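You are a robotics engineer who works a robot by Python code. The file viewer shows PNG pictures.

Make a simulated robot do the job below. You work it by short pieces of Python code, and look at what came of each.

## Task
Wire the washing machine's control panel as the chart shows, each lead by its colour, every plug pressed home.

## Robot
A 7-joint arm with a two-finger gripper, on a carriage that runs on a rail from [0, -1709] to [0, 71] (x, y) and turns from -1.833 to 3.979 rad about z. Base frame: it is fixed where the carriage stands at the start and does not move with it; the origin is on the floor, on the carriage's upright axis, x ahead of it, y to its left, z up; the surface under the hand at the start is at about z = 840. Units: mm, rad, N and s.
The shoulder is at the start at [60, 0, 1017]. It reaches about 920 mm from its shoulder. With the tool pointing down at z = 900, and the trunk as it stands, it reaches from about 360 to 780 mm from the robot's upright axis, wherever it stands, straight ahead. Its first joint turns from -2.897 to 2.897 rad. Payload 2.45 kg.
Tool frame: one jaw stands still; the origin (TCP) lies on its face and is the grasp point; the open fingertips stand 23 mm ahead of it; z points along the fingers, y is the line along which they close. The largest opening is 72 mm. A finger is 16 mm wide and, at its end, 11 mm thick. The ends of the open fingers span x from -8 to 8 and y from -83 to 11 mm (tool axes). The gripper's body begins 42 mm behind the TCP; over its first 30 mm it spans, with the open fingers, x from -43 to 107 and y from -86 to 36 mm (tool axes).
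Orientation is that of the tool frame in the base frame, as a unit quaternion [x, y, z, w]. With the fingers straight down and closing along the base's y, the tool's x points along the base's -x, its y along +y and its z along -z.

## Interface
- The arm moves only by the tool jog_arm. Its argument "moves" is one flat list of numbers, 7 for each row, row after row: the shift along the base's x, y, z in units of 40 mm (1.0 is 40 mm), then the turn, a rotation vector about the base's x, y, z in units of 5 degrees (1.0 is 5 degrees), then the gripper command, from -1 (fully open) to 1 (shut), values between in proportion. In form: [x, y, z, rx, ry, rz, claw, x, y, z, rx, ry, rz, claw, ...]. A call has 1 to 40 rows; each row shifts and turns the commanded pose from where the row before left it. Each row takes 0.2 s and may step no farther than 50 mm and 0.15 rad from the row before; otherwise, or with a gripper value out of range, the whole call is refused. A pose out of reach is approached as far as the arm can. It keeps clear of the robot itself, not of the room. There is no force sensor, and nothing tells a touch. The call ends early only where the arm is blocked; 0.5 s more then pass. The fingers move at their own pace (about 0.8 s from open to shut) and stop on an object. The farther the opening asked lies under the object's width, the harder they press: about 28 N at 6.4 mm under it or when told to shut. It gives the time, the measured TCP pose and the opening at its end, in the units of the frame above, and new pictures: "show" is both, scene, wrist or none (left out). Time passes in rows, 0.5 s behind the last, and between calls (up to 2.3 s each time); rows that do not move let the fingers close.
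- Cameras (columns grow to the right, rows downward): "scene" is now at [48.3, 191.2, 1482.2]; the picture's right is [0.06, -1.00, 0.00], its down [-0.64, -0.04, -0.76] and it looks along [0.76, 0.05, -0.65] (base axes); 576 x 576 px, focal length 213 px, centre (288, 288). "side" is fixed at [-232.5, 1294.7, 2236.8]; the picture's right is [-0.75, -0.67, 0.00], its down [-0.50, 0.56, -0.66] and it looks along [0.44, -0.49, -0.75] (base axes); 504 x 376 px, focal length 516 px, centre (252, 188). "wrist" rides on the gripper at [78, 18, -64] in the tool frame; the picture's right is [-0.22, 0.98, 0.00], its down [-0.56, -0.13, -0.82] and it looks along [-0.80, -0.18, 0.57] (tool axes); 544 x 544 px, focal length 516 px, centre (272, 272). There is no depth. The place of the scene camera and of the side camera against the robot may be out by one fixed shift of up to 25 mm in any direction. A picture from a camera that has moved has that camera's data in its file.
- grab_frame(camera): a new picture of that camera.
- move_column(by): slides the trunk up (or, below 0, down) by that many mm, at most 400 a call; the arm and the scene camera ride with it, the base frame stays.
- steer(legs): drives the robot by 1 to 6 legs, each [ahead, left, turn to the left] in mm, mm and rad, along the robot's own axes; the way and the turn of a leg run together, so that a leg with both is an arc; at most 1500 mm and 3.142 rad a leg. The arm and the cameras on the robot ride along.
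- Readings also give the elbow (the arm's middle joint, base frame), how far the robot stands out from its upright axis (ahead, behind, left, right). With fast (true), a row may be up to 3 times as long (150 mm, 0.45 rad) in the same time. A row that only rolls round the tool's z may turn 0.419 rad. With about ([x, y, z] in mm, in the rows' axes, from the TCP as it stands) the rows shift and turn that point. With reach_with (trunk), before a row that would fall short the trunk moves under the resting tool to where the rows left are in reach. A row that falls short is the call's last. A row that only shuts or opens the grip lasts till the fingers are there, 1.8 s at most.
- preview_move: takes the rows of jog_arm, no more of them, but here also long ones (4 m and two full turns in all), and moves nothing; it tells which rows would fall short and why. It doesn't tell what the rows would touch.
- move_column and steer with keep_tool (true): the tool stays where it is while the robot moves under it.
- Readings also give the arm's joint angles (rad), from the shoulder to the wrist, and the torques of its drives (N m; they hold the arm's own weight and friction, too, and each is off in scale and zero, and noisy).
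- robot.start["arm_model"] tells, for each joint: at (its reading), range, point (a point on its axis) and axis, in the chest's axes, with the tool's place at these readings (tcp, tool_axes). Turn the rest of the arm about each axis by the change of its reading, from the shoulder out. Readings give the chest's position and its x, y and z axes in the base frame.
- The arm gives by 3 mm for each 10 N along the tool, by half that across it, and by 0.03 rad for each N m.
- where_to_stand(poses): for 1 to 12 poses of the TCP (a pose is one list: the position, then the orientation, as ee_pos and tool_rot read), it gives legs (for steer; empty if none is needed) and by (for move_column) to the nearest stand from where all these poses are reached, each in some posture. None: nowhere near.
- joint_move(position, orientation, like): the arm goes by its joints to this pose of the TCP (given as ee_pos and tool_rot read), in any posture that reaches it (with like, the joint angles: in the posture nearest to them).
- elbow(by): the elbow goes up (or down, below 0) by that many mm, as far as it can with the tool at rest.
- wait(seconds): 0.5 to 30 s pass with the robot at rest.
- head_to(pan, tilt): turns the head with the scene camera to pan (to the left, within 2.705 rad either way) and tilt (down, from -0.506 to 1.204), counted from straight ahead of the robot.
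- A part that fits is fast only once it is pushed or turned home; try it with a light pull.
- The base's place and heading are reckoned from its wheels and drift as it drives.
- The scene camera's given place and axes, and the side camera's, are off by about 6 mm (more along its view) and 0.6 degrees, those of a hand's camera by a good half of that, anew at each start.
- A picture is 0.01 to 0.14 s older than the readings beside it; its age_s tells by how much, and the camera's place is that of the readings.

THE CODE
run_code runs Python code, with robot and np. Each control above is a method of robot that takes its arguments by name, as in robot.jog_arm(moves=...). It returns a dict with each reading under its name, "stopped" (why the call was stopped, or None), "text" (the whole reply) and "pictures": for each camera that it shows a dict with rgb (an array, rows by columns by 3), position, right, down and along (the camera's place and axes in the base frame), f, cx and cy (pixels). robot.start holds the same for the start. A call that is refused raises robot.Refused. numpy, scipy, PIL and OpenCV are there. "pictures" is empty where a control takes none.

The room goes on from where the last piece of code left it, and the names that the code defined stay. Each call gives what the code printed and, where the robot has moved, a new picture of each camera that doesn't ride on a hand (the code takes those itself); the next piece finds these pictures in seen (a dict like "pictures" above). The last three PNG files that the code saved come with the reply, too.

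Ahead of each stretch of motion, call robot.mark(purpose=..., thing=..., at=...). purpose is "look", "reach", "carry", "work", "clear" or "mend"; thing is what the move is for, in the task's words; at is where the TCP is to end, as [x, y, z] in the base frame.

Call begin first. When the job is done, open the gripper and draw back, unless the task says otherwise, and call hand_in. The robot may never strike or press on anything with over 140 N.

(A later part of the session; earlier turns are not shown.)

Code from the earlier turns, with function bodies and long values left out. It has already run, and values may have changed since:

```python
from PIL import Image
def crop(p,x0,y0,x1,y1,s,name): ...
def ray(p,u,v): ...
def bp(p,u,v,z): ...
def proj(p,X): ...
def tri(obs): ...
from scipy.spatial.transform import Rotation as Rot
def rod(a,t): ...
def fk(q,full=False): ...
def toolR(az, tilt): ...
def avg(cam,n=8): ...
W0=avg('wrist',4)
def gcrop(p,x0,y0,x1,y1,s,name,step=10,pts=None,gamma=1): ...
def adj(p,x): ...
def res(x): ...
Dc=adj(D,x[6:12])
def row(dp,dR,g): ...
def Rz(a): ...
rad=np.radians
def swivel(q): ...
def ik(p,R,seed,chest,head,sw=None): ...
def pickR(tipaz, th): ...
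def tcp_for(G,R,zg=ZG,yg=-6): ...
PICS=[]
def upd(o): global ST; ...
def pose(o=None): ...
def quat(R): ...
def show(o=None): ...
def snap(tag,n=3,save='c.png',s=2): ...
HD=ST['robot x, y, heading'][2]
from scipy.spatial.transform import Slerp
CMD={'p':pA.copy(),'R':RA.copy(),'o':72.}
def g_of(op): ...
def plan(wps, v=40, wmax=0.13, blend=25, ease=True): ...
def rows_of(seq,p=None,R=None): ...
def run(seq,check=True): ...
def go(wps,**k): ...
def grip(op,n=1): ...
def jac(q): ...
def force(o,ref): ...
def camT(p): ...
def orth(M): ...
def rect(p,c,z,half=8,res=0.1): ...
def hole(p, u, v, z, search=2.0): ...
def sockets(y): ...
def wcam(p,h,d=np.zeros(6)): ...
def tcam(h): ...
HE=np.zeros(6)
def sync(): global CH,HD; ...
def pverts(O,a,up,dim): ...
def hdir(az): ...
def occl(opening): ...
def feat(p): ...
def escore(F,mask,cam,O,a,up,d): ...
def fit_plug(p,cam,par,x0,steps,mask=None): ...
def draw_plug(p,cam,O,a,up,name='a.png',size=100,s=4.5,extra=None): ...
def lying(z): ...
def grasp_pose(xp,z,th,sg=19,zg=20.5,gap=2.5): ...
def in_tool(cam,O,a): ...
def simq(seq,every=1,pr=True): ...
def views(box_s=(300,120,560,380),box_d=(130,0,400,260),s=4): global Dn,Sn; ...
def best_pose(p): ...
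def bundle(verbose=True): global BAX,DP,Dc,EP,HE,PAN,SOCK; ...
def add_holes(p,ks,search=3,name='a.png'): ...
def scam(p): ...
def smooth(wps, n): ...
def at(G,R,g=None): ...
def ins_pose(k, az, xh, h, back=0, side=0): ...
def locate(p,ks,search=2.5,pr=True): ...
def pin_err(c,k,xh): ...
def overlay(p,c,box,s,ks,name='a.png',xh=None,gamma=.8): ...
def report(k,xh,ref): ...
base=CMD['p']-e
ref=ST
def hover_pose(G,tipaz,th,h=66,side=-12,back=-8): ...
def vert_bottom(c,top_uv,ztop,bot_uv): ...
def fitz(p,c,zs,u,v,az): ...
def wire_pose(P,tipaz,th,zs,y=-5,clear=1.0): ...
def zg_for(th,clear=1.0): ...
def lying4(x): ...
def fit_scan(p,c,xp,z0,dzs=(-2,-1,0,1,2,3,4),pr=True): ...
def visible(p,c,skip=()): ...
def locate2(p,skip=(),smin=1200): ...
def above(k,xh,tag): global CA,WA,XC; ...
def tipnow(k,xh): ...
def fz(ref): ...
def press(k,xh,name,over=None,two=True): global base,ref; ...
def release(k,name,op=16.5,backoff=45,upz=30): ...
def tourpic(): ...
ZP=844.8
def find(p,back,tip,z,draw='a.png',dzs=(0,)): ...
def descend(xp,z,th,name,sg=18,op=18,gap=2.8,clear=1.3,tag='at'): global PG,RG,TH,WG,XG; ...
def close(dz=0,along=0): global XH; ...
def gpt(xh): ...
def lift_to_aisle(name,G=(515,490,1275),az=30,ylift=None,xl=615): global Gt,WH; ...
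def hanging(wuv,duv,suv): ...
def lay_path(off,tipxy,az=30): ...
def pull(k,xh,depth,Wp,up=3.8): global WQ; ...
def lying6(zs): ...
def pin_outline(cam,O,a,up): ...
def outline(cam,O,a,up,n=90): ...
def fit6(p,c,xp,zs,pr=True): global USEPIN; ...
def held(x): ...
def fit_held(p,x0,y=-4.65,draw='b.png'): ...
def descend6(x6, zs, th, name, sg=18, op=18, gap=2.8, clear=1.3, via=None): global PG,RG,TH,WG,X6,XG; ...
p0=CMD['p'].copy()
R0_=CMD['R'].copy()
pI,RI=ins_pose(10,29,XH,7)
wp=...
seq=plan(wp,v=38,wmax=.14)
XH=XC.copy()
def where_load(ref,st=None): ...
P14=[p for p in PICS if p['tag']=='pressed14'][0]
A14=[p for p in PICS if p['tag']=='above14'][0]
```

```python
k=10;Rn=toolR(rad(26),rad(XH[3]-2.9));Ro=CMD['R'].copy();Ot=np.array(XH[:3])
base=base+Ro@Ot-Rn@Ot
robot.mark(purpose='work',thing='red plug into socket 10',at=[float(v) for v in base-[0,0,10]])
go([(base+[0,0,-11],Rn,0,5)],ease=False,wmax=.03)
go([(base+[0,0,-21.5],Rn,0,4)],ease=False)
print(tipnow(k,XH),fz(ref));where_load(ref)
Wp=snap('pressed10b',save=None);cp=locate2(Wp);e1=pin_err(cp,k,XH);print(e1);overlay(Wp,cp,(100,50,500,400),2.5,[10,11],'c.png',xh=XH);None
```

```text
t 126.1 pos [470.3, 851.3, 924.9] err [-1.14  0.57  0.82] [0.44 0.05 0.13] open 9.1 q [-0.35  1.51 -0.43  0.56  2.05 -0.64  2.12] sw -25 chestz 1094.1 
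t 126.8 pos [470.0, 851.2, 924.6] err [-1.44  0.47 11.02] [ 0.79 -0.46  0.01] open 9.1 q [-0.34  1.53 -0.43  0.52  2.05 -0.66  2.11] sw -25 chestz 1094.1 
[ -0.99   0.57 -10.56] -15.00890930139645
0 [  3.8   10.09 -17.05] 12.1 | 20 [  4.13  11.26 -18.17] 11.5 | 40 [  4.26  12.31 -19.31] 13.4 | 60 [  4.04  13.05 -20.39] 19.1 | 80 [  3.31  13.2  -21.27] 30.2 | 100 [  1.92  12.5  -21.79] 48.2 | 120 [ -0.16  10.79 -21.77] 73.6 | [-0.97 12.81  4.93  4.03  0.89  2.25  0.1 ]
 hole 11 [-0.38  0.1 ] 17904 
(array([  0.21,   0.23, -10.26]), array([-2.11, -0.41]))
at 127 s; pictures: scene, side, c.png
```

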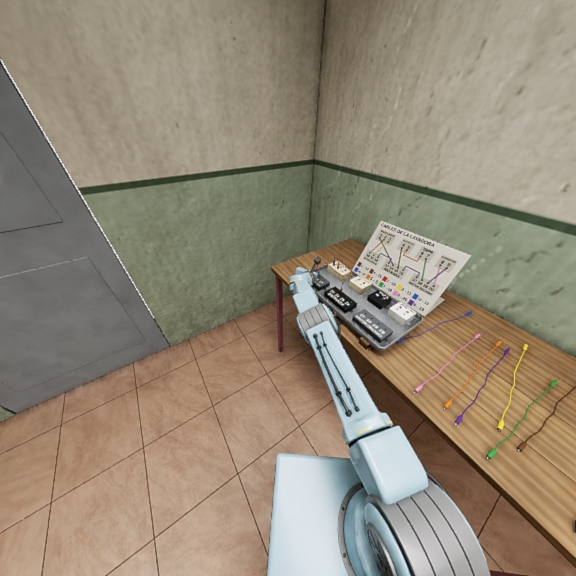

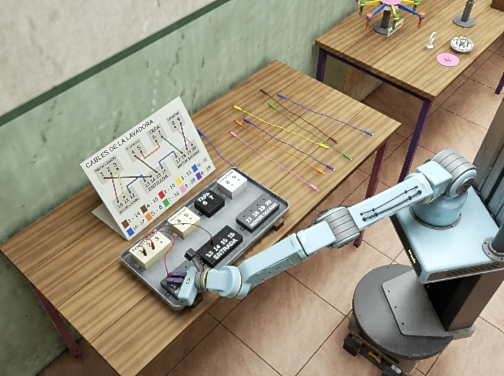

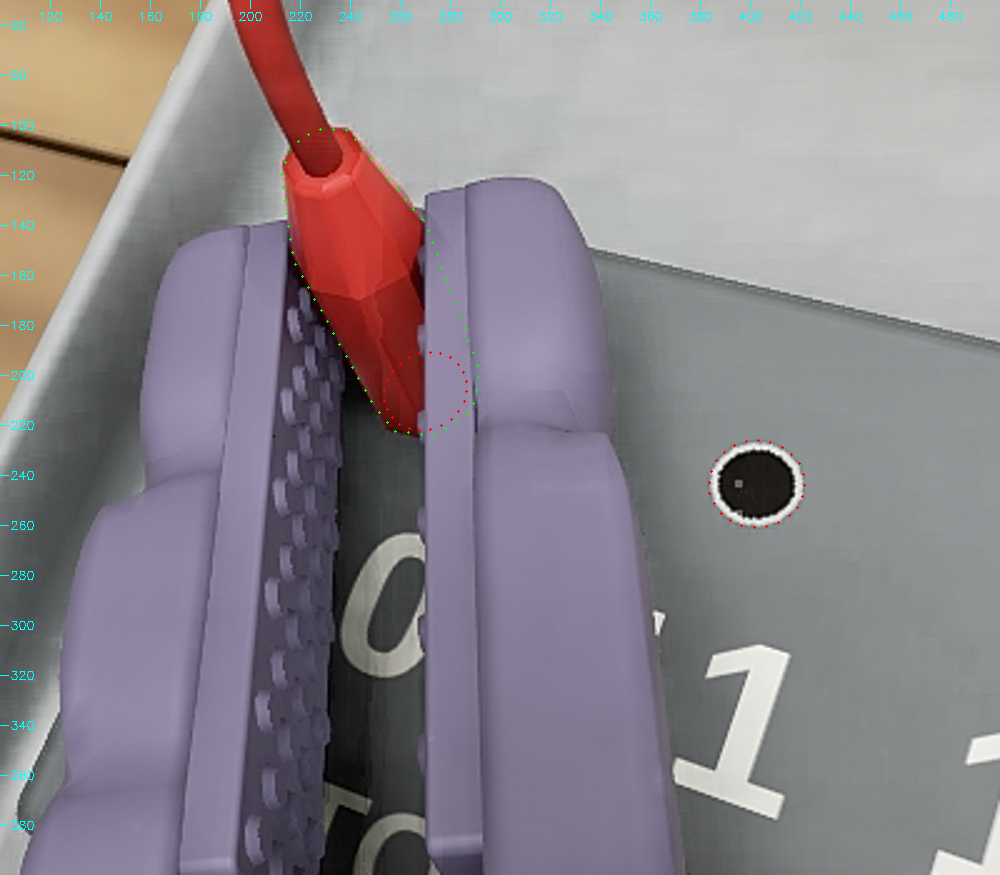

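```python
ok=pull(10,XH,-10.26,Wp,up=4.0);where_load(ref)
```

```text
t 127.7 pos [470.5, 851.6, 925.2] err [-0.94  0.87 -3.62] [-0.01  0.44 -0.  ] open 9.1 q [-0.34  1.51 -0.41  0.55  2.06 -0.65  2.09] sw -24 chestz 1092.9 
 hole 11 [-0.72 -0.12] 15468 
   pull Fz 10.1 tip [  0.13   0.1  -10.4 ] moved -0.14 lag 3.6
HOLDS
0 [-0.23  5.11  7.26] 15.8 | 20 [-0.34  5.01  7.66] 15.5 | 40 [-0.58  4.7   8.15] 15.9 | 60 [-0.94  4.13  8.75] 16.9 | 80 [-1.41  3.3   9.47] 18.3 | 100 [-1.92  2.29 10.31] 20.0 | 120 [-2.34  1.22 11.19] 21.8 | [-1.3  -8.85  0.57 -4.33 -0.91  0.16  0.07]
at 128 s; pictures: scene, side, b.png
```

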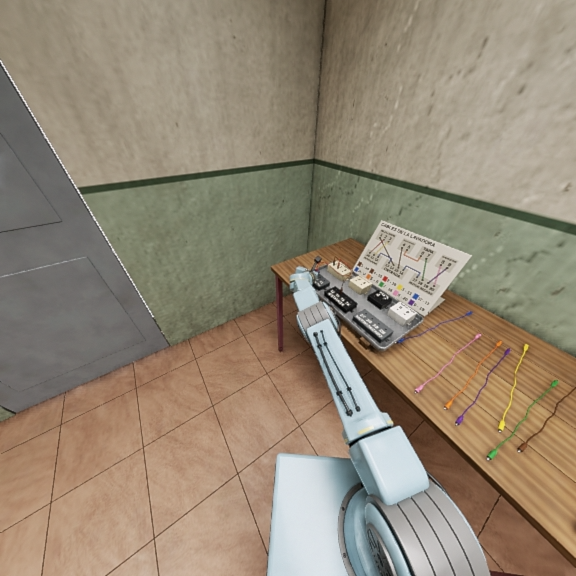

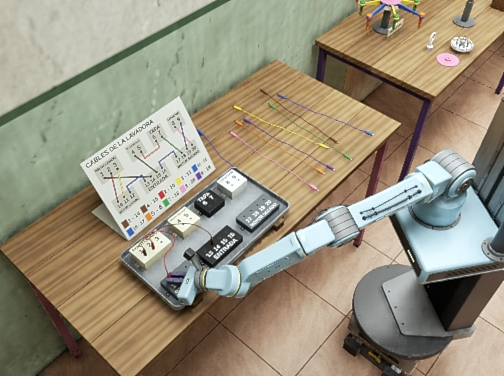

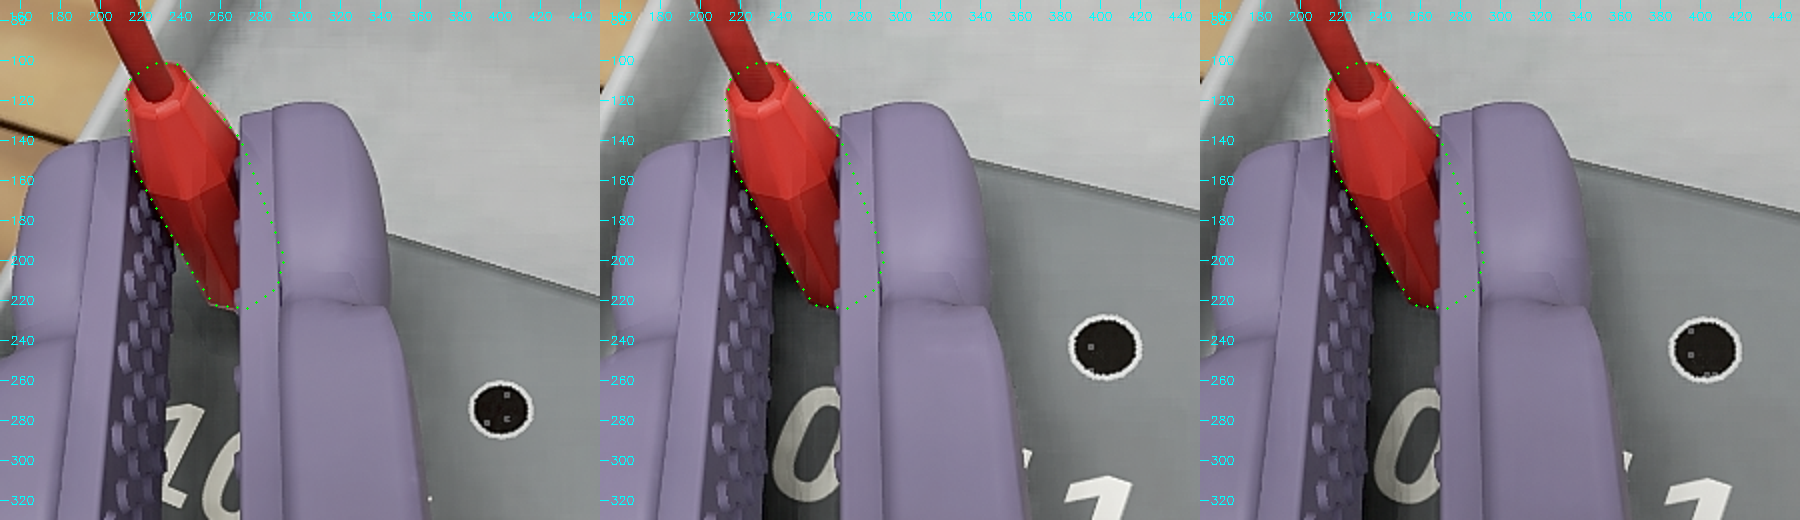

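```python
release(10,'red',backoff=45,upz=45)
W25=snap('off10',save='a.png',s=1.6)
c0=wcam(W0,HE)
NEAR={}
for n,(b,t) in {'yellow':((605,160),(571,68)),'brownR':((453,165),(432,68))}.items():
    B=bp(c0,b[0]/2,b[1]/2,ZP);T=bp(c0,t[0]/2,t[1]/2,ZP);NEAR[n]=((B+T)/2,np.degrees(np.arctan2(*(T-B)[1::-1]))%360);print(n,NEAR[n],np.linalg.norm(T-B))
for n,(b,t) in {'yellow':((833,443),(888,465)),'brownR':((902,405),(946,435)),'blueR':((1105,369),(1158,387)),'green':((978,503),(1027,537)),'purple':((878,574),(925,599)),'orange':((816,593),(864,621)),'pink':((778,687),(828,721))}.items():
    B=bp(Dc,180+b[0]/6,70+b[1]/6,ZP);T=bp(Dc,180+t[0]/6,70+t[1]/6,ZP);r=((B+T)/2,np.degrees(np.arctan2(*(T-B)[1::-1]))%360);print(n,r,np.linalg.norm(T-B));NEAR.setdefault(n,r)
G,ta=NEAR['yellow'];ph,Rh=hover_pose(G,ta,68,h=70,back=-18)
CH=np.array(ST['chest position'])
pJ=np.array([530,110,1040.]);RJ=toolR(rad(15),rad(5))
qJ,e=ik(pJ,RJ,np.array([1.6,1,1.2,1.6,2.4,-1.5,1.2]),CH,HD,rad(58));print(qJ,e)
qn=np.array(ST['joint angles'])
for t in np.linspace(0,1,9):
    a,B,pts,_=fk(qn+(qJ-qn)*t,True);print(Rz(HD)@a+CH,Rz(HD)@B[:,2],Rz(HD)@pts[3]+CH)
```

```text
t 129.2 pos [433.2, 828.3, 969.9] err [ 0.9  -0.   -1.42] [ 0.34  0.35 -0.04] open 16.2 q [-0.53  1.32 -0.62  0.97  1.93 -0.51  2.36] sw -35 chestz 1092.7 
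yellow (array([521.88,  51.28, 844.8 ]), np.float64(187.75603606336807)) 40.11900567507208
brownR (array([510.84,  -2.09, 844.8 ]), np.float64(173.99202862166138)) 40.02956930154514
yellow (array([525.4 ,  48.91, 844.8 ]), np.float64(190.85564289042148)) 38.98948745601164
brownR (array([513.94,  -4.08, 844.8 ]), np.float64(174.2224865345347)) 37.97363644666691
blueR (array([ 436.58, -127.82,  844.8 ]), np.float64(193.74681422975098)) 36.52387463043743
green (array([423.54,  36.97, 844.8 ]), np.float64(174.10843305949638)) 40.42385612250125
purple (array([436.27, 126.17, 844.8 ]), np.float64(183.67523318333804)) 34.15748953200294
orange (array([453.9, 165.4, 844.8]), np.float64(181.36105806007086)) 35.995144781285575
pink (array([422.41, 243.57, 844.8 ]), np.float64(177.7106856504318)) 38.55908384279689
[ 1.77  0.99  1.37  1.89  2.43 -1.38  1.04] 7.348375912743981e-06
[434.01 828.94 970.64] [ 0.86  0.42 -0.29] [ 105.86  512.86 1162.77]
[553.04 689.32 902.11] [ 0.87  0.11 -0.48] [ 206.7   478.42 1174.99]
[607.85 555.66 850.72] [ 0.74 -0.13 -0.66] [ 293.09  418.88 1189.26]
[620.4  446.13 824.28] [ 0.54 -0.27 -0.8 ] [ 359.15  339.17 1205.6 ]
[613.03 362.68 826.23] [ 0.33 -0.28 -0.9 ] [ 400.37  245.52 1223.89]
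[600.09 296.39 855.33] [ 0.17 -0.22 -0.96] [ 413.87  145.24 1243.84]
[585.15 235.76 906.23] [ 0.07 -0.12 -0.99] [ 398.84   46.33 1265.05]
[563.94 173.65 970.84] [ 0.05 -0.03 -1.  ] [ 356.76  -43.07 1287.  ]
[ 530.  110. 1040.] [ 0.08  0.02 -1.  ] [ 291.58 -115.4  1309.13]
at 129 s; pictures: scene, side, a.png
```

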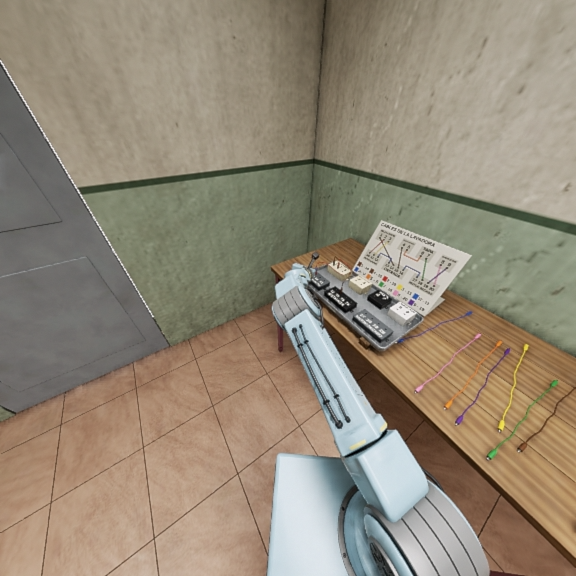

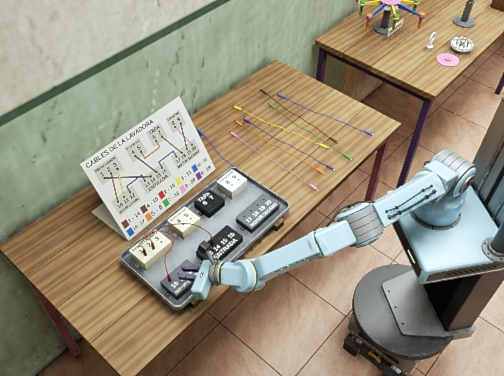

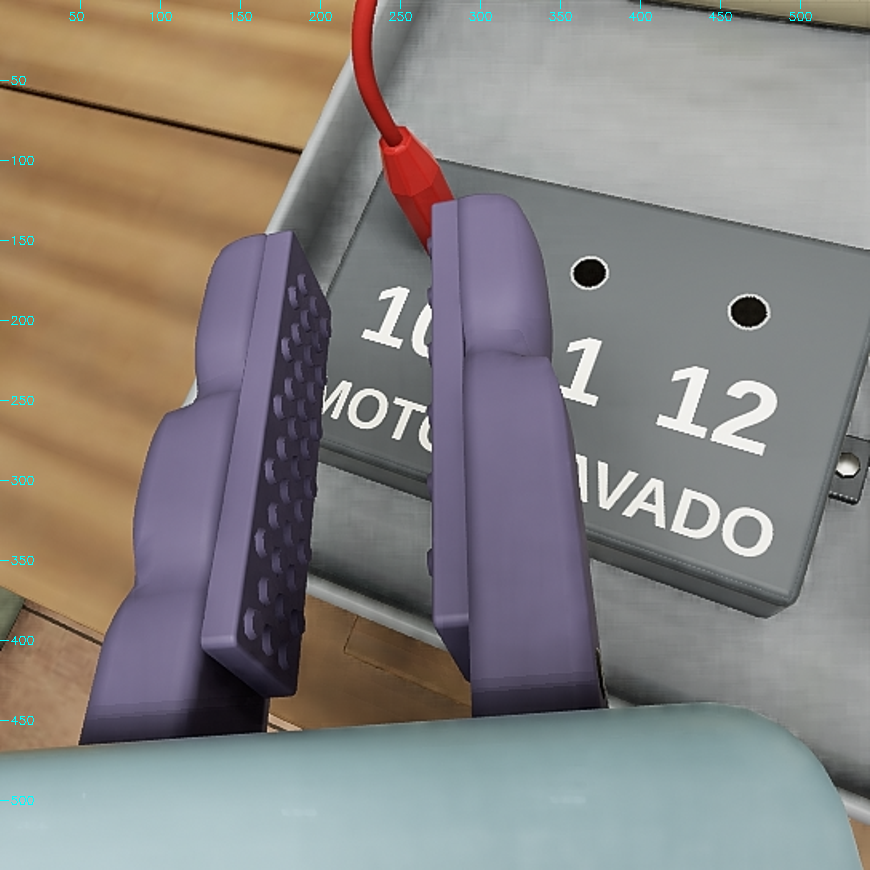

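```python
seq=plan([([420,760,1020],toolR(rad(24),rad(66)),18),([440,430,1030],toolR(rad(14),rad(35)),18),([510,140,1000],toolR(rad(10),rad(0)),18),(ph,Rh,18,35)],v=47,wmax=.145)
print(len(seq),robot.preview_move(moves=rows_of(seq))['text']);simq(seq,3);None
```

```text
21 every row is in reach
0 [428.99 809.92 984.42] [-0.56  1.25 -0.64  1.1   1.88 -0.47  2.39] 0.0 0.13 
3 [ 424.53  685.26 1022.26] [-0.66  0.98 -0.75  1.61  1.59 -0.2   2.55] 0.0 0.17 
6 [ 432.81  548.71 1026.4 ] [-0.65  0.81 -0.88  1.94 -0.93 -0.1   4.93] 0.0 1.16 LIM
9 [ 444.18  412.69 1028.21] [-0.55  0.71 -1.02  2.14 -1.5  -0.37  5.43] 0.0 0.11 LIM
12 [ 476.13  280.31 1014.52] [-0.21  0.7  -1.04  2.13 -1.78 -0.71  5.56] 0.0 0.13 LIM
15 [ 508.09  147.93 1000.82] [ 0.21  0.76 -0.94  1.95 -2.04 -1.    5.7 ] 0.0 0.14 LIM
18 [546.57  78.1  936.65] [ 0.52  0.97 -0.76  1.64 -2.18 -1.24  5.91] 0.0 0.11 LIM
20 [566.02  45.18 902.96] [ 0.64  1.1  -0.69  1.44 -2.22 -1.41  6.04] 0.0 0.07 LIM
at 129 s; pictures: scene, side
```

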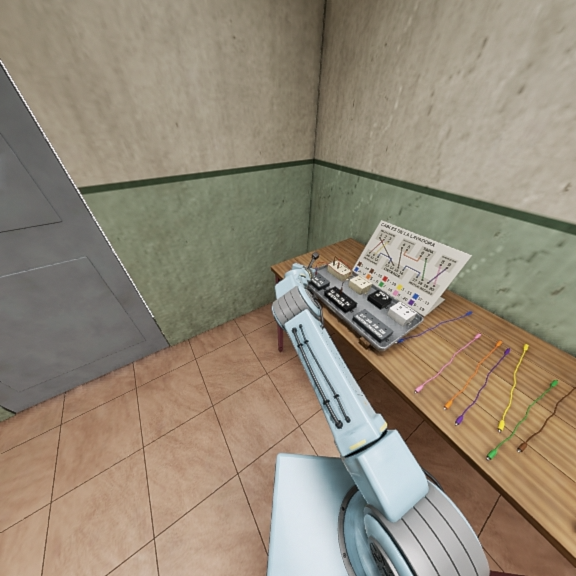

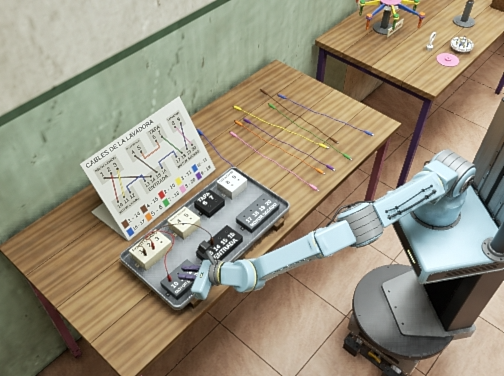

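```python
pS=np.array([415,790,1075.]);RS=toolR(rad(22),rad(72))
seqS=plan([(pS,RS,18)],v=45);qS=simq(seqS,pr=False)[-1];print(qS)
for pJ,RJ,sw in (([470,300,1150],toolR(rad(5),rad(40)),58),([480,200,1120],toolR(rad(5),rad(25)),58),([440,430,1150],toolR(rad(10),rad(55)),55),([500,450,1150],toolR(rad(10),rad(50)),55)):
    qJ,e=ik(pJ,RJ,np.array([1.4,.8,1.3,1.9,1.8,-1.3,1.6]),CH,HD,rad(sw));print(qJ,e)
    print(np.round([Rz(HD)@fk(qS+(qJ-qS)*t)[0]+CH for t in np.linspace(0,1,7)]).tolist())
```

```text
[-0.63  1.09 -0.69  1.2   2.08 -0.5   2.18]
[ 1.53  0.85  1.7   2.18  1.94 -1.48  2.09] 1.4437822930681125e-05
[[415.0, 790.0, 1075.0], [502.0, 654.0, 956.0], [513.0, 549.0, 896.0], [499.0, 482.0, 900.0], [491.0, 431.0, 958.0], [486.0, 373.0, 1049.0], [470.0, 300.0, 1150.0]]
[ 1.79  0.86  1.66  2.15  2.15 -1.3   1.65] 8.09002447042011e-06
[[415.0, 790.0, 1075.0], [524.0, 635.0, 953.0], [546.0, 508.0, 889.0], [535.0, 423.0, 890.0], [524.0, 356.0, 944.0], [511.0, 283.0, 1029.0], [480.0, 200.0, 1120.0]]
[ 1.11  0.86  1.54  2.16  1.74 -1.71  2.47] 2.8256335036740222e-05
[[415.0, 790.0, 1075.0], [477.0, 678.0, 967.0], [479.0, 594.0, 911.0], [462.0, 543.0, 910.0], [449.0, 511.0, 958.0], [446.0, 478.0, 1043.0], [440.0, 430.0, 1150.0]]
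[ 1.07  0.88  1.45  1.94  1.74 -1.53  2.21] 1.7751188691862763e-05
[[415.0, 790.0, 1075.0], [480.0, 692.0, 978.0], [495.0, 617.0, 925.0], [492.0, 568.0, 922.0], [491.0, 535.0, 965.0], [496.0, 500.0, 1045.0], [500.0, 450.0, 1150.0]]
at 129 s; pictures: none, as the robot has not moved
```

```python
legs=[([410,690,1090],toolR(rad(15),rad(68)),-4),([440,470,1100],toolR(rad(10),rad(48)),28),([520,140,1030],toolR(rad(8),rad(3)),58)]
q=qS.copy();QJ=[]
for pJ,RJ,sw in legs:
    q2=q.copy()
    p0_,R0_=fk(q);p0_=Rz(HD)@p0_+CH;R0_=Rz(HD)@R0_;s0=swivel(q);sl=Slerp([0,1],Rot.from_matrix([R0_,RJ]))
    for t in np.linspace(0,1,9)[1:]: q2,e=ik(p0_+(np.array(pJ)-p0_)*t,sl(t).as_matrix(),q2,CH,HD,s0+(rad(sw)-s0)*t)
    print(q2,round(e,2),np.round([Rz(HD)@fk(q+(q2-q)*t)[0]+CH for t in np.linspace(0,1,5)]).tolist());QJ.append(q2);q=q2
robot.mark(purpose='reach',thing='yellow lead, first plug',at=[float(v) for v in ph])
run(seqS)
for (pJ,RJ,sw),qJ in zip(legs,QJ):
    o=upd(robot.joint_move(position=[float(v) for v in pJ],orientation=quat(RJ),like=[float(v) for v in qJ]));show();CMD.update(p=np.array(pJ,float),R=RJ)
    if o['stopped']: raise RuntimeError
go([(ph,Rh,18,35)]);WV=snap('hover_y');tourpic()
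```

```text
[-0.33  0.77 -0.1   1.57  1.7  -0.93  2.53] 0.0 [[415.0, 790.0, 1075.0], [429.0, 754.0, 1067.0], [431.0, 726.0, 1066.0], [424.0, 705.0, 1073.0], [410.0, 690.0, 1090.0]]
[ 0.75  0.58  0.95  2.07  1.7  -1.12  2.38] 0.0 [[410.0, 690.0, 1090.0], [438.0, 626.0, 1063.0], [448.0, 569.0, 1059.0], [448.0, 518.0, 1074.0], [440.0, 470.0, 1100.0]]
[ 1.7   1.    1.36  1.91  2.43 -1.4   1.25] 0.0 [[440.0, 470.0, 1100.0], [488.0, 389.0, 1071.0], [515.0, 304.0, 1048.0], [525.0, 220.0, 1034.0], [520.0, 140.0, 1030.0]]
t 130.5 pos [414.4, 789.4, 1074.4] err [-0.6 -0.6 -0.6] [0.27 0.13 0.17] open 18.5 q [-0.59  1.06 -0.59  1.21  1.97 -0.55  2.26] sw -29 chestz 1092.7 
t 132.2 pos [409.6, 689.5, 1090.4] open 18.5 q [-0.347, 0.784, -0.127, 1.569, 1.696, -0.915, 2.536] tq [-0.57, -28.08, -1.39, -7.35, -0.45, -0.84, 0.03] chest [0.4, 67.6, 1096.4] stopped None
t 135.7 pos [440.4, 470.6, 1099.5] open 18.5 q [0.737, 0.586, 0.934, 2.065, 1.695, -1.121, 2.389] tq [-0.4, -18.54, 4.04, -6.3, -0.56, -0.48, 0.12] chest [0.3, 67.5, 1095.9] stopped None
t 139.0 pos [520.4, 141.0, 1030.2] open 18.5 q [1.682, 0.939, 1.283, 1.911, 2.449, -1.307, 1.18] tq [0.26, -21.71, 7.86, -4.22, 0.02, 0.19, 0.08] chest [0.3, 67.5, 1096.2] stopped None
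t 140.7 pos [567.4, 44.7, 903.0] err [ 1.38 -0.48  0.04] [ 0.1  -0.05 -0.07] open 18.5 q [ 1.54  1.24  0.99  1.44  2.72 -1.72  0.94] sw 53 chestz 1096.4
at 141 s; pictures: scene, side, c.png, a.png, b.png
```

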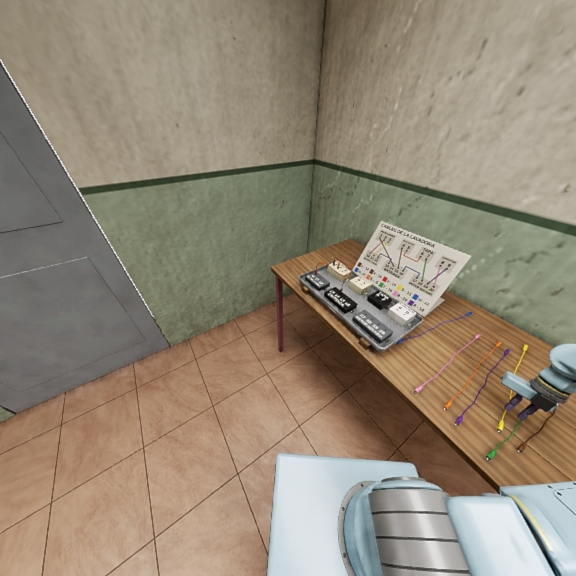

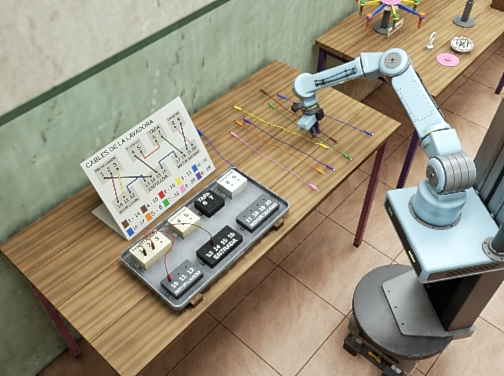

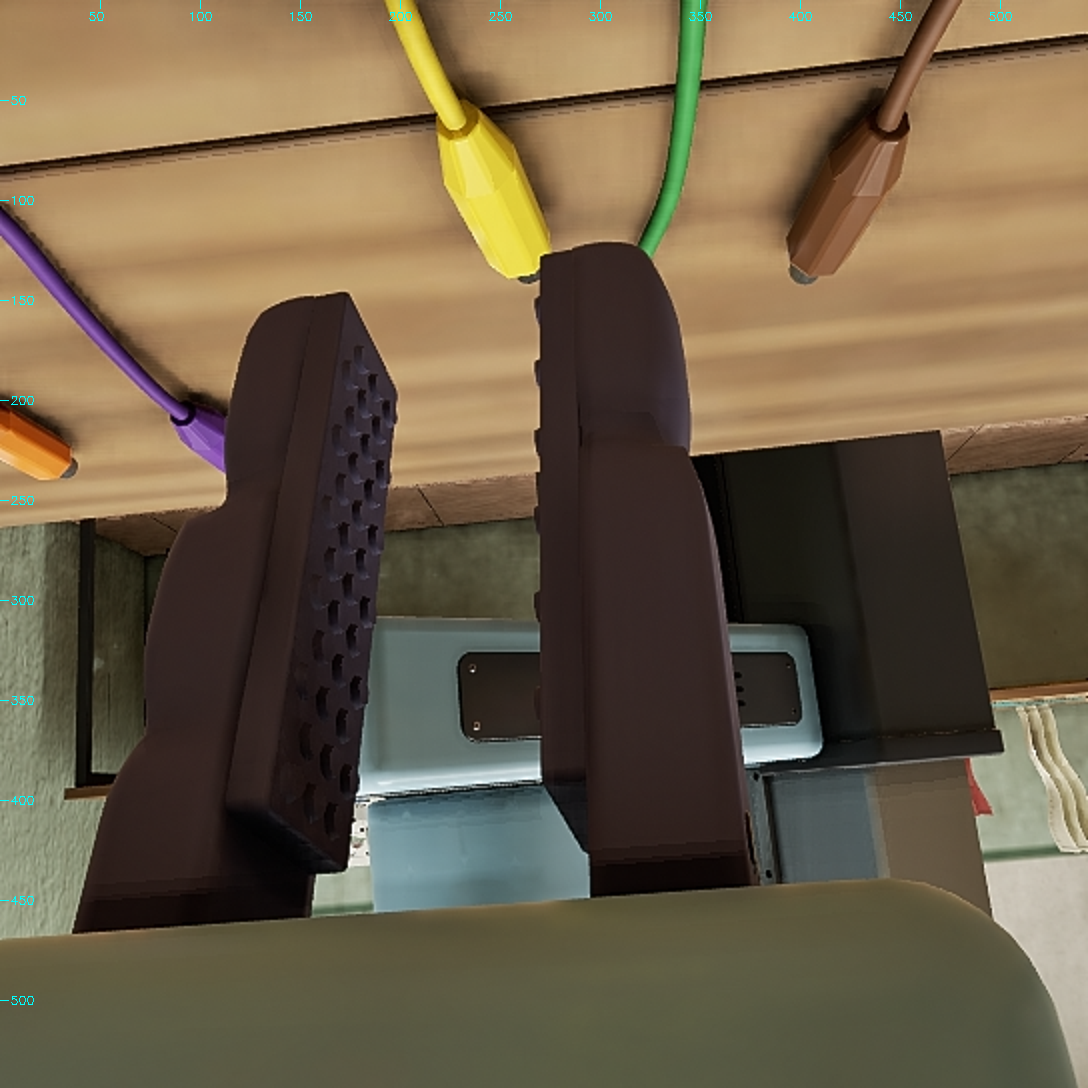

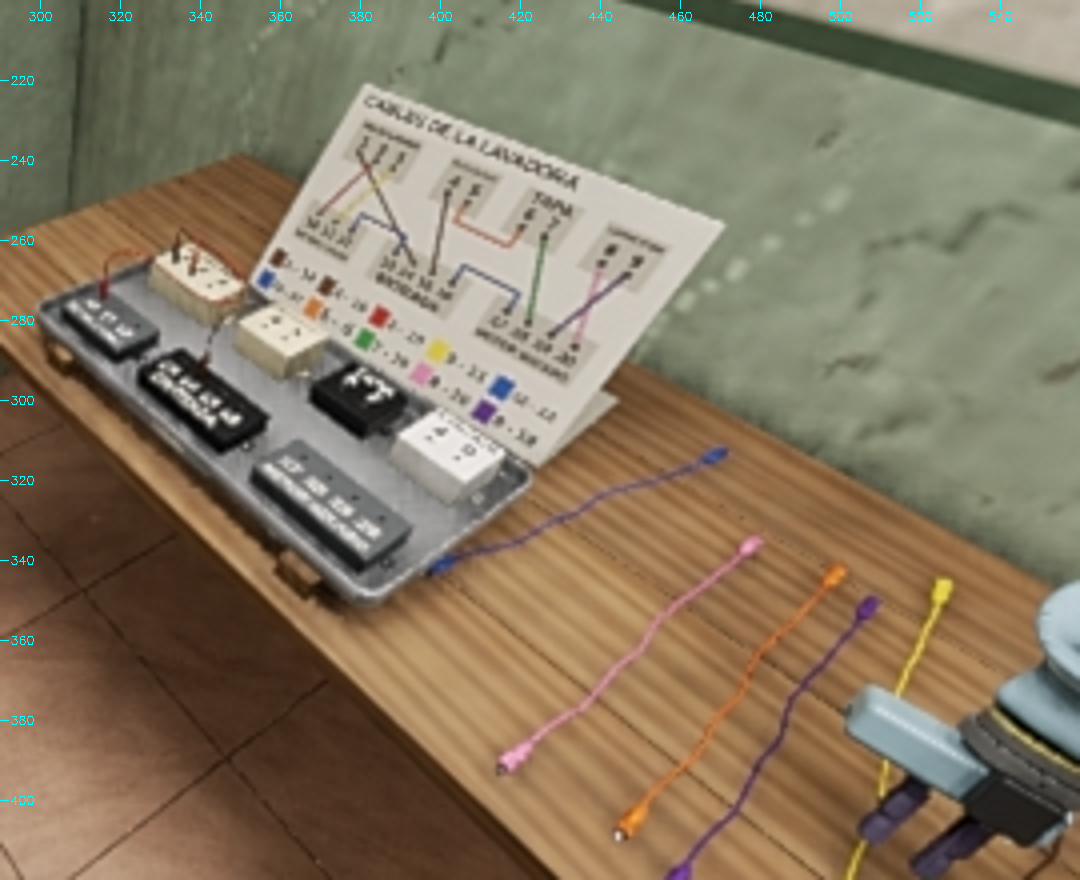

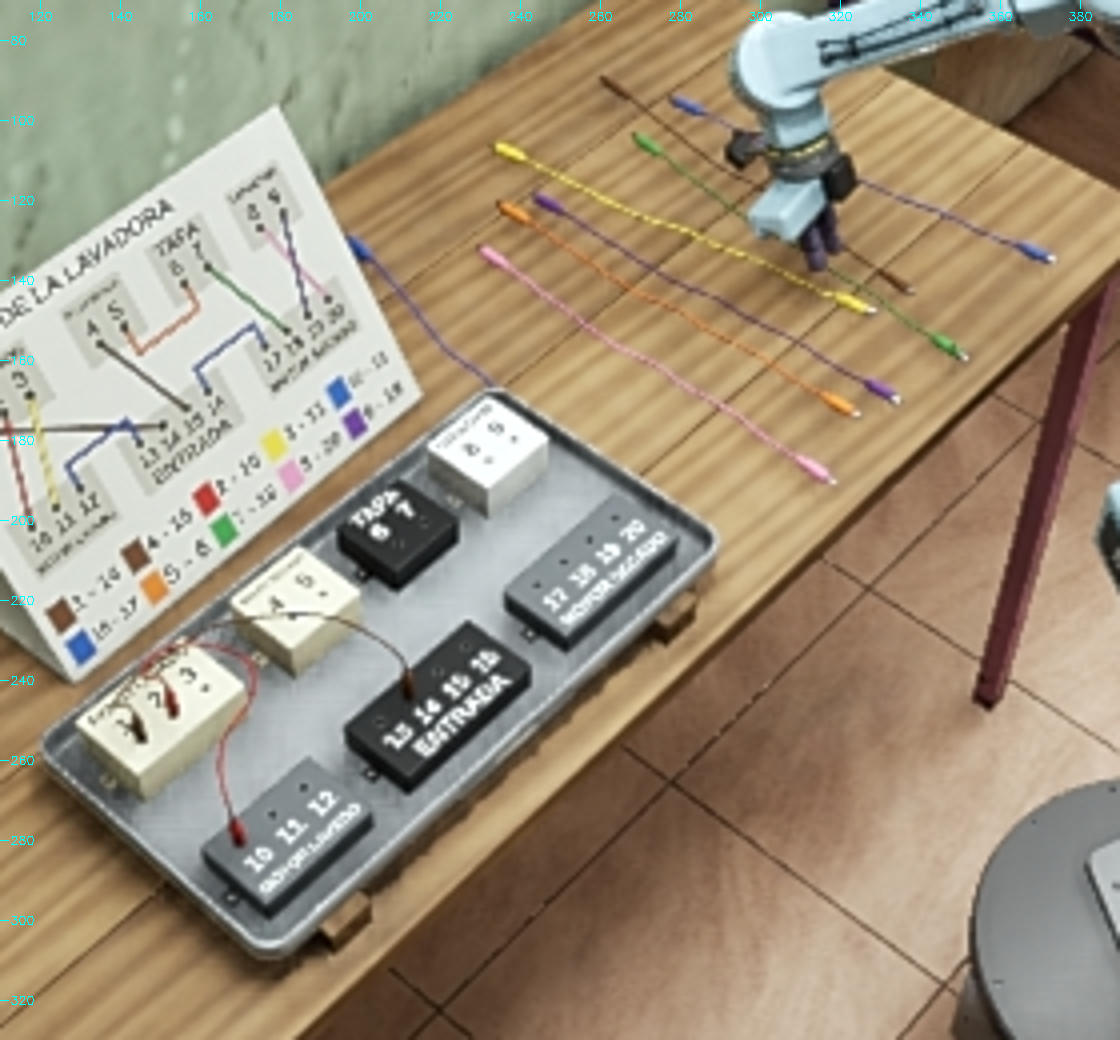

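```python
xp=find(WV,(229,61),(263,134),ZP)
cV=wcam(WV,HE);print('green wire',bp(cV,343,60,842),bp(cV,335,105,842),'brownR',find(WV,(445,63),(403,134),ZP,draw=None))
descend(xp,845.2,70,'yellow lead, first plug',sg=19,op=17)
```

```text
len 40.6 plug [ 507.77   48.69 -171.75] 844.8 4.16
len 39.6 plug [496.34  -1.11 174.02] 844.8 3.93
green wire [531.96  23.   842.  ] [509.26  24.08 842.  ] brownR [496.34  -1.11 174.02]
t 141.9 pos [534.6, 44.7, 865.6] err [-0.46 -0.57 -0.25] [ 0.14  0.22 -0.13] open 17.0 q [ 1.61  1.28  1.    1.59  2.57 -1.58  0.98] sw 54 chestz 1095.9 
plug [ 508.62   48.67 -171.46] 847.2 4.64 in tool [-16.01  -7.16  25.5 ] [-0.94  0.01  0.34] zg 19.63
at 142 s; pictures: scene, side, a.png, b.png
```

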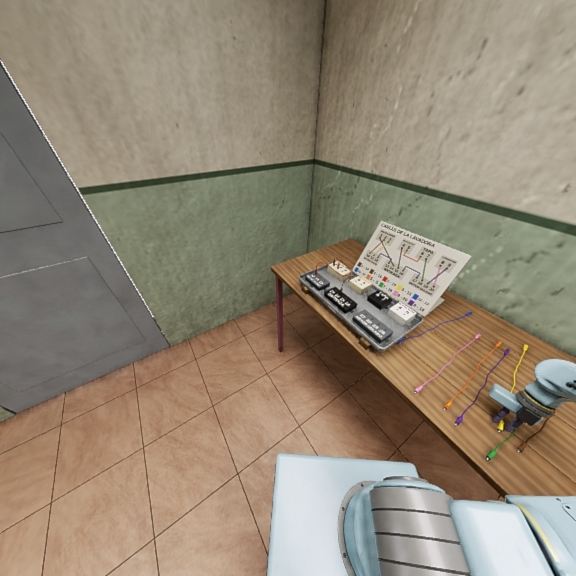

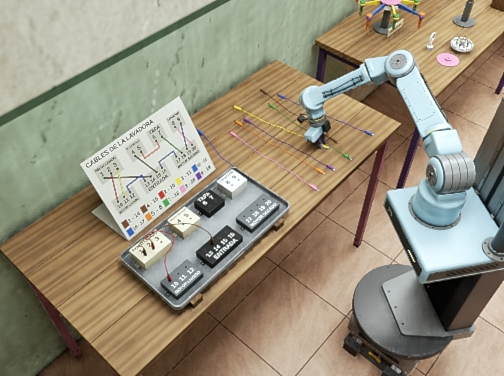

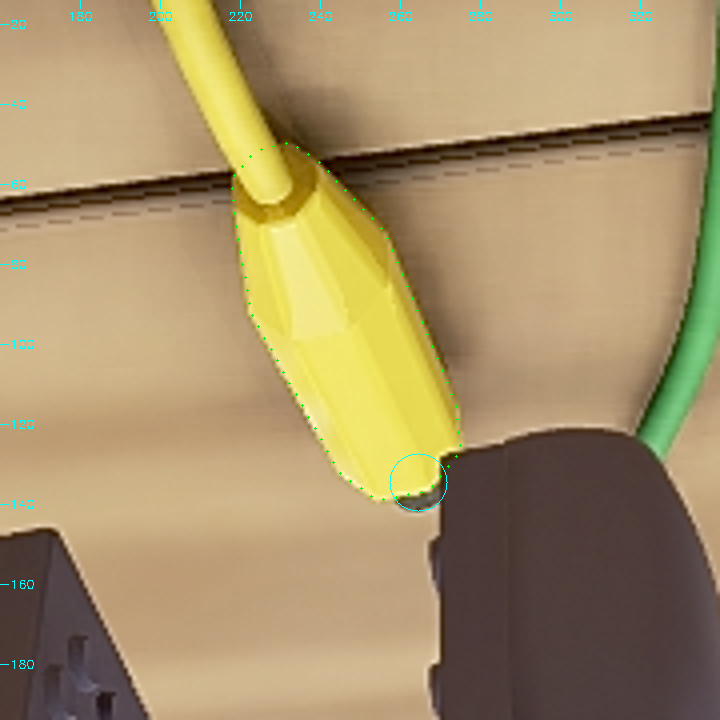

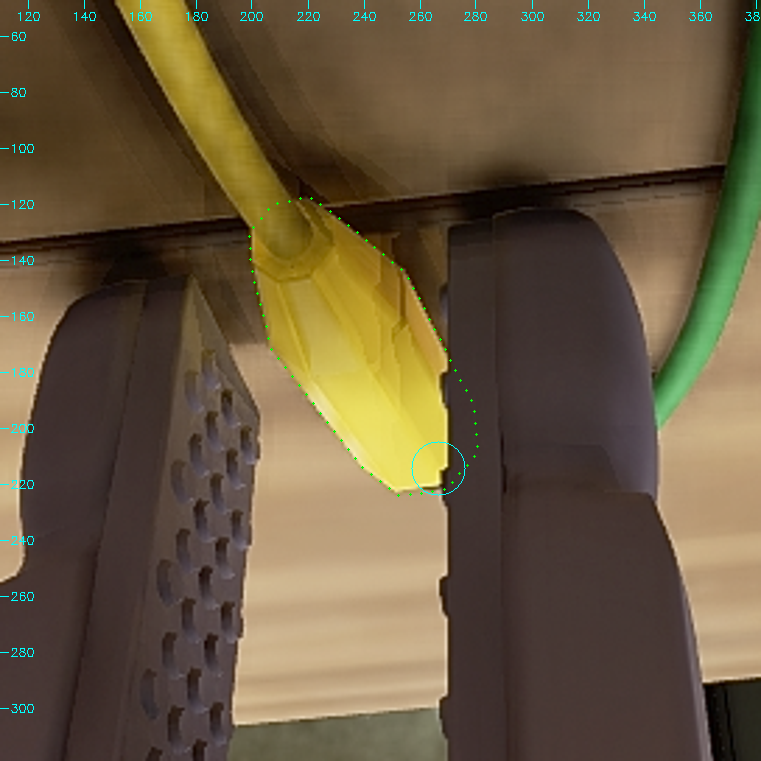

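```python
close()
if 8<ST['opening']<11: lift_to_aisle('yellow lead',G=(517,462,1280),ylift=72,xl=630)
```

```text
t 142.8 pos [535.0, 46.4, 865.1] err [ 0.28 -1.24 -0.75] [ 0.14  0.22 -0.13] open 8.7 q [ 1.61  1.28  1.    1.6   2.57 -1.58  0.98] sw 54 chestz 1095.9 
held [-15.18  -4.65  26.24  67.74  21.97] [3.99, 3.99, 3.86, 3.83, 3.67, 3.6, 3.55]
zg 20.03
t 149.6 pos [502.8, 447.5, 1287.3] err [-0.47 -1.2  -0.29] [-0.01  0.03  0.15] open 8.7 q [ 1.33  0.7   1.62  1.93  1.42 -1.02  1.84] sw 50 chestz 1095.0
at 154 s; pictures: scene, side, c.png, a.png, b.png
```

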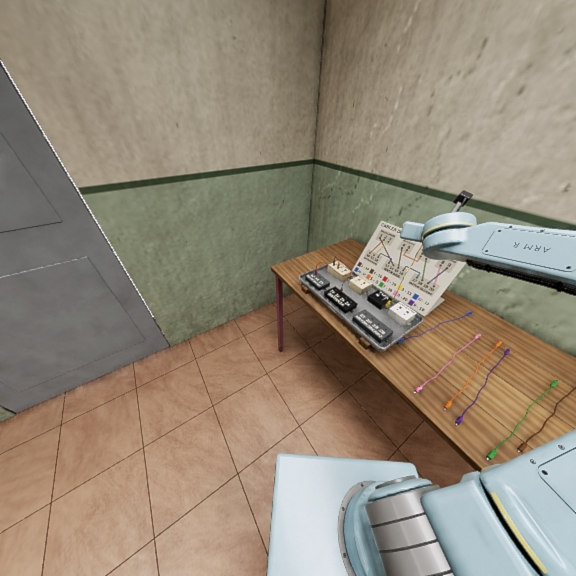

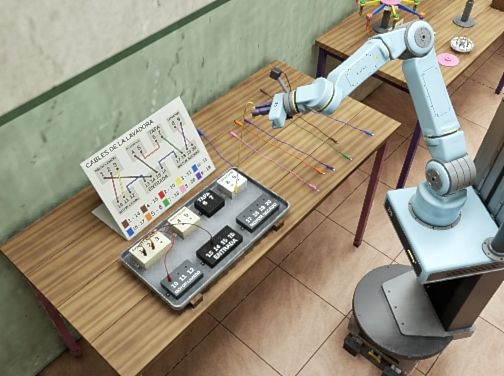

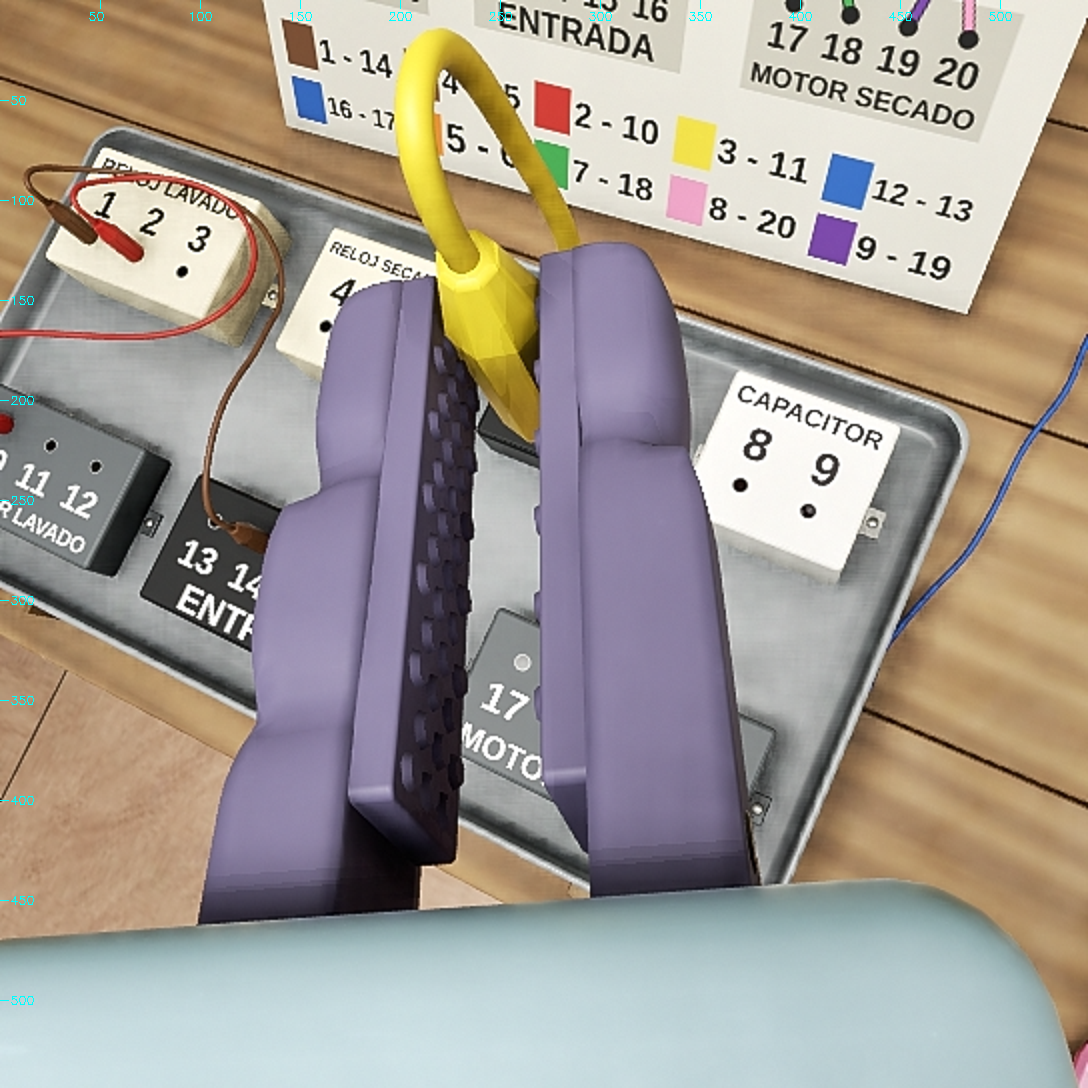

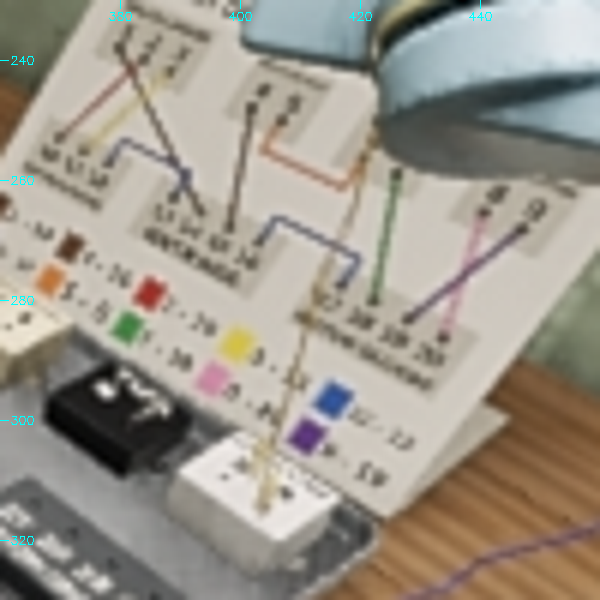

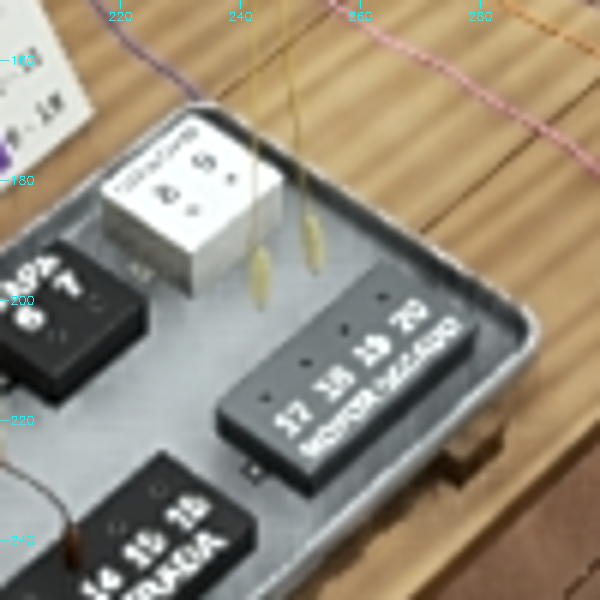

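```python
upd(robot.wait(seconds=2))
WH=snap('over_aisle',n=2,save=None);views(box_s=(360,250,460,350),box_d=(200,150,300,250),s=6)
Image.fromarray(np.hstack([np.array(Image.open('a.png')),np.array(Image.open('b.png')),gcrop(WH,300,200,500,400,3,None,step=20)])).save('a.png')
XH=fit_held(WH,[-16.5,-4.65,26,70,0],draw='c.png')
```

```text
held [-17.56  -4.65  27.1   70.45   2.66] [3.72, 3.54, 3.49, 3.46, 3.37, 3.33, 3.29]
at 161 s; pictures: scene, side, b.png, a.png, c.png
```

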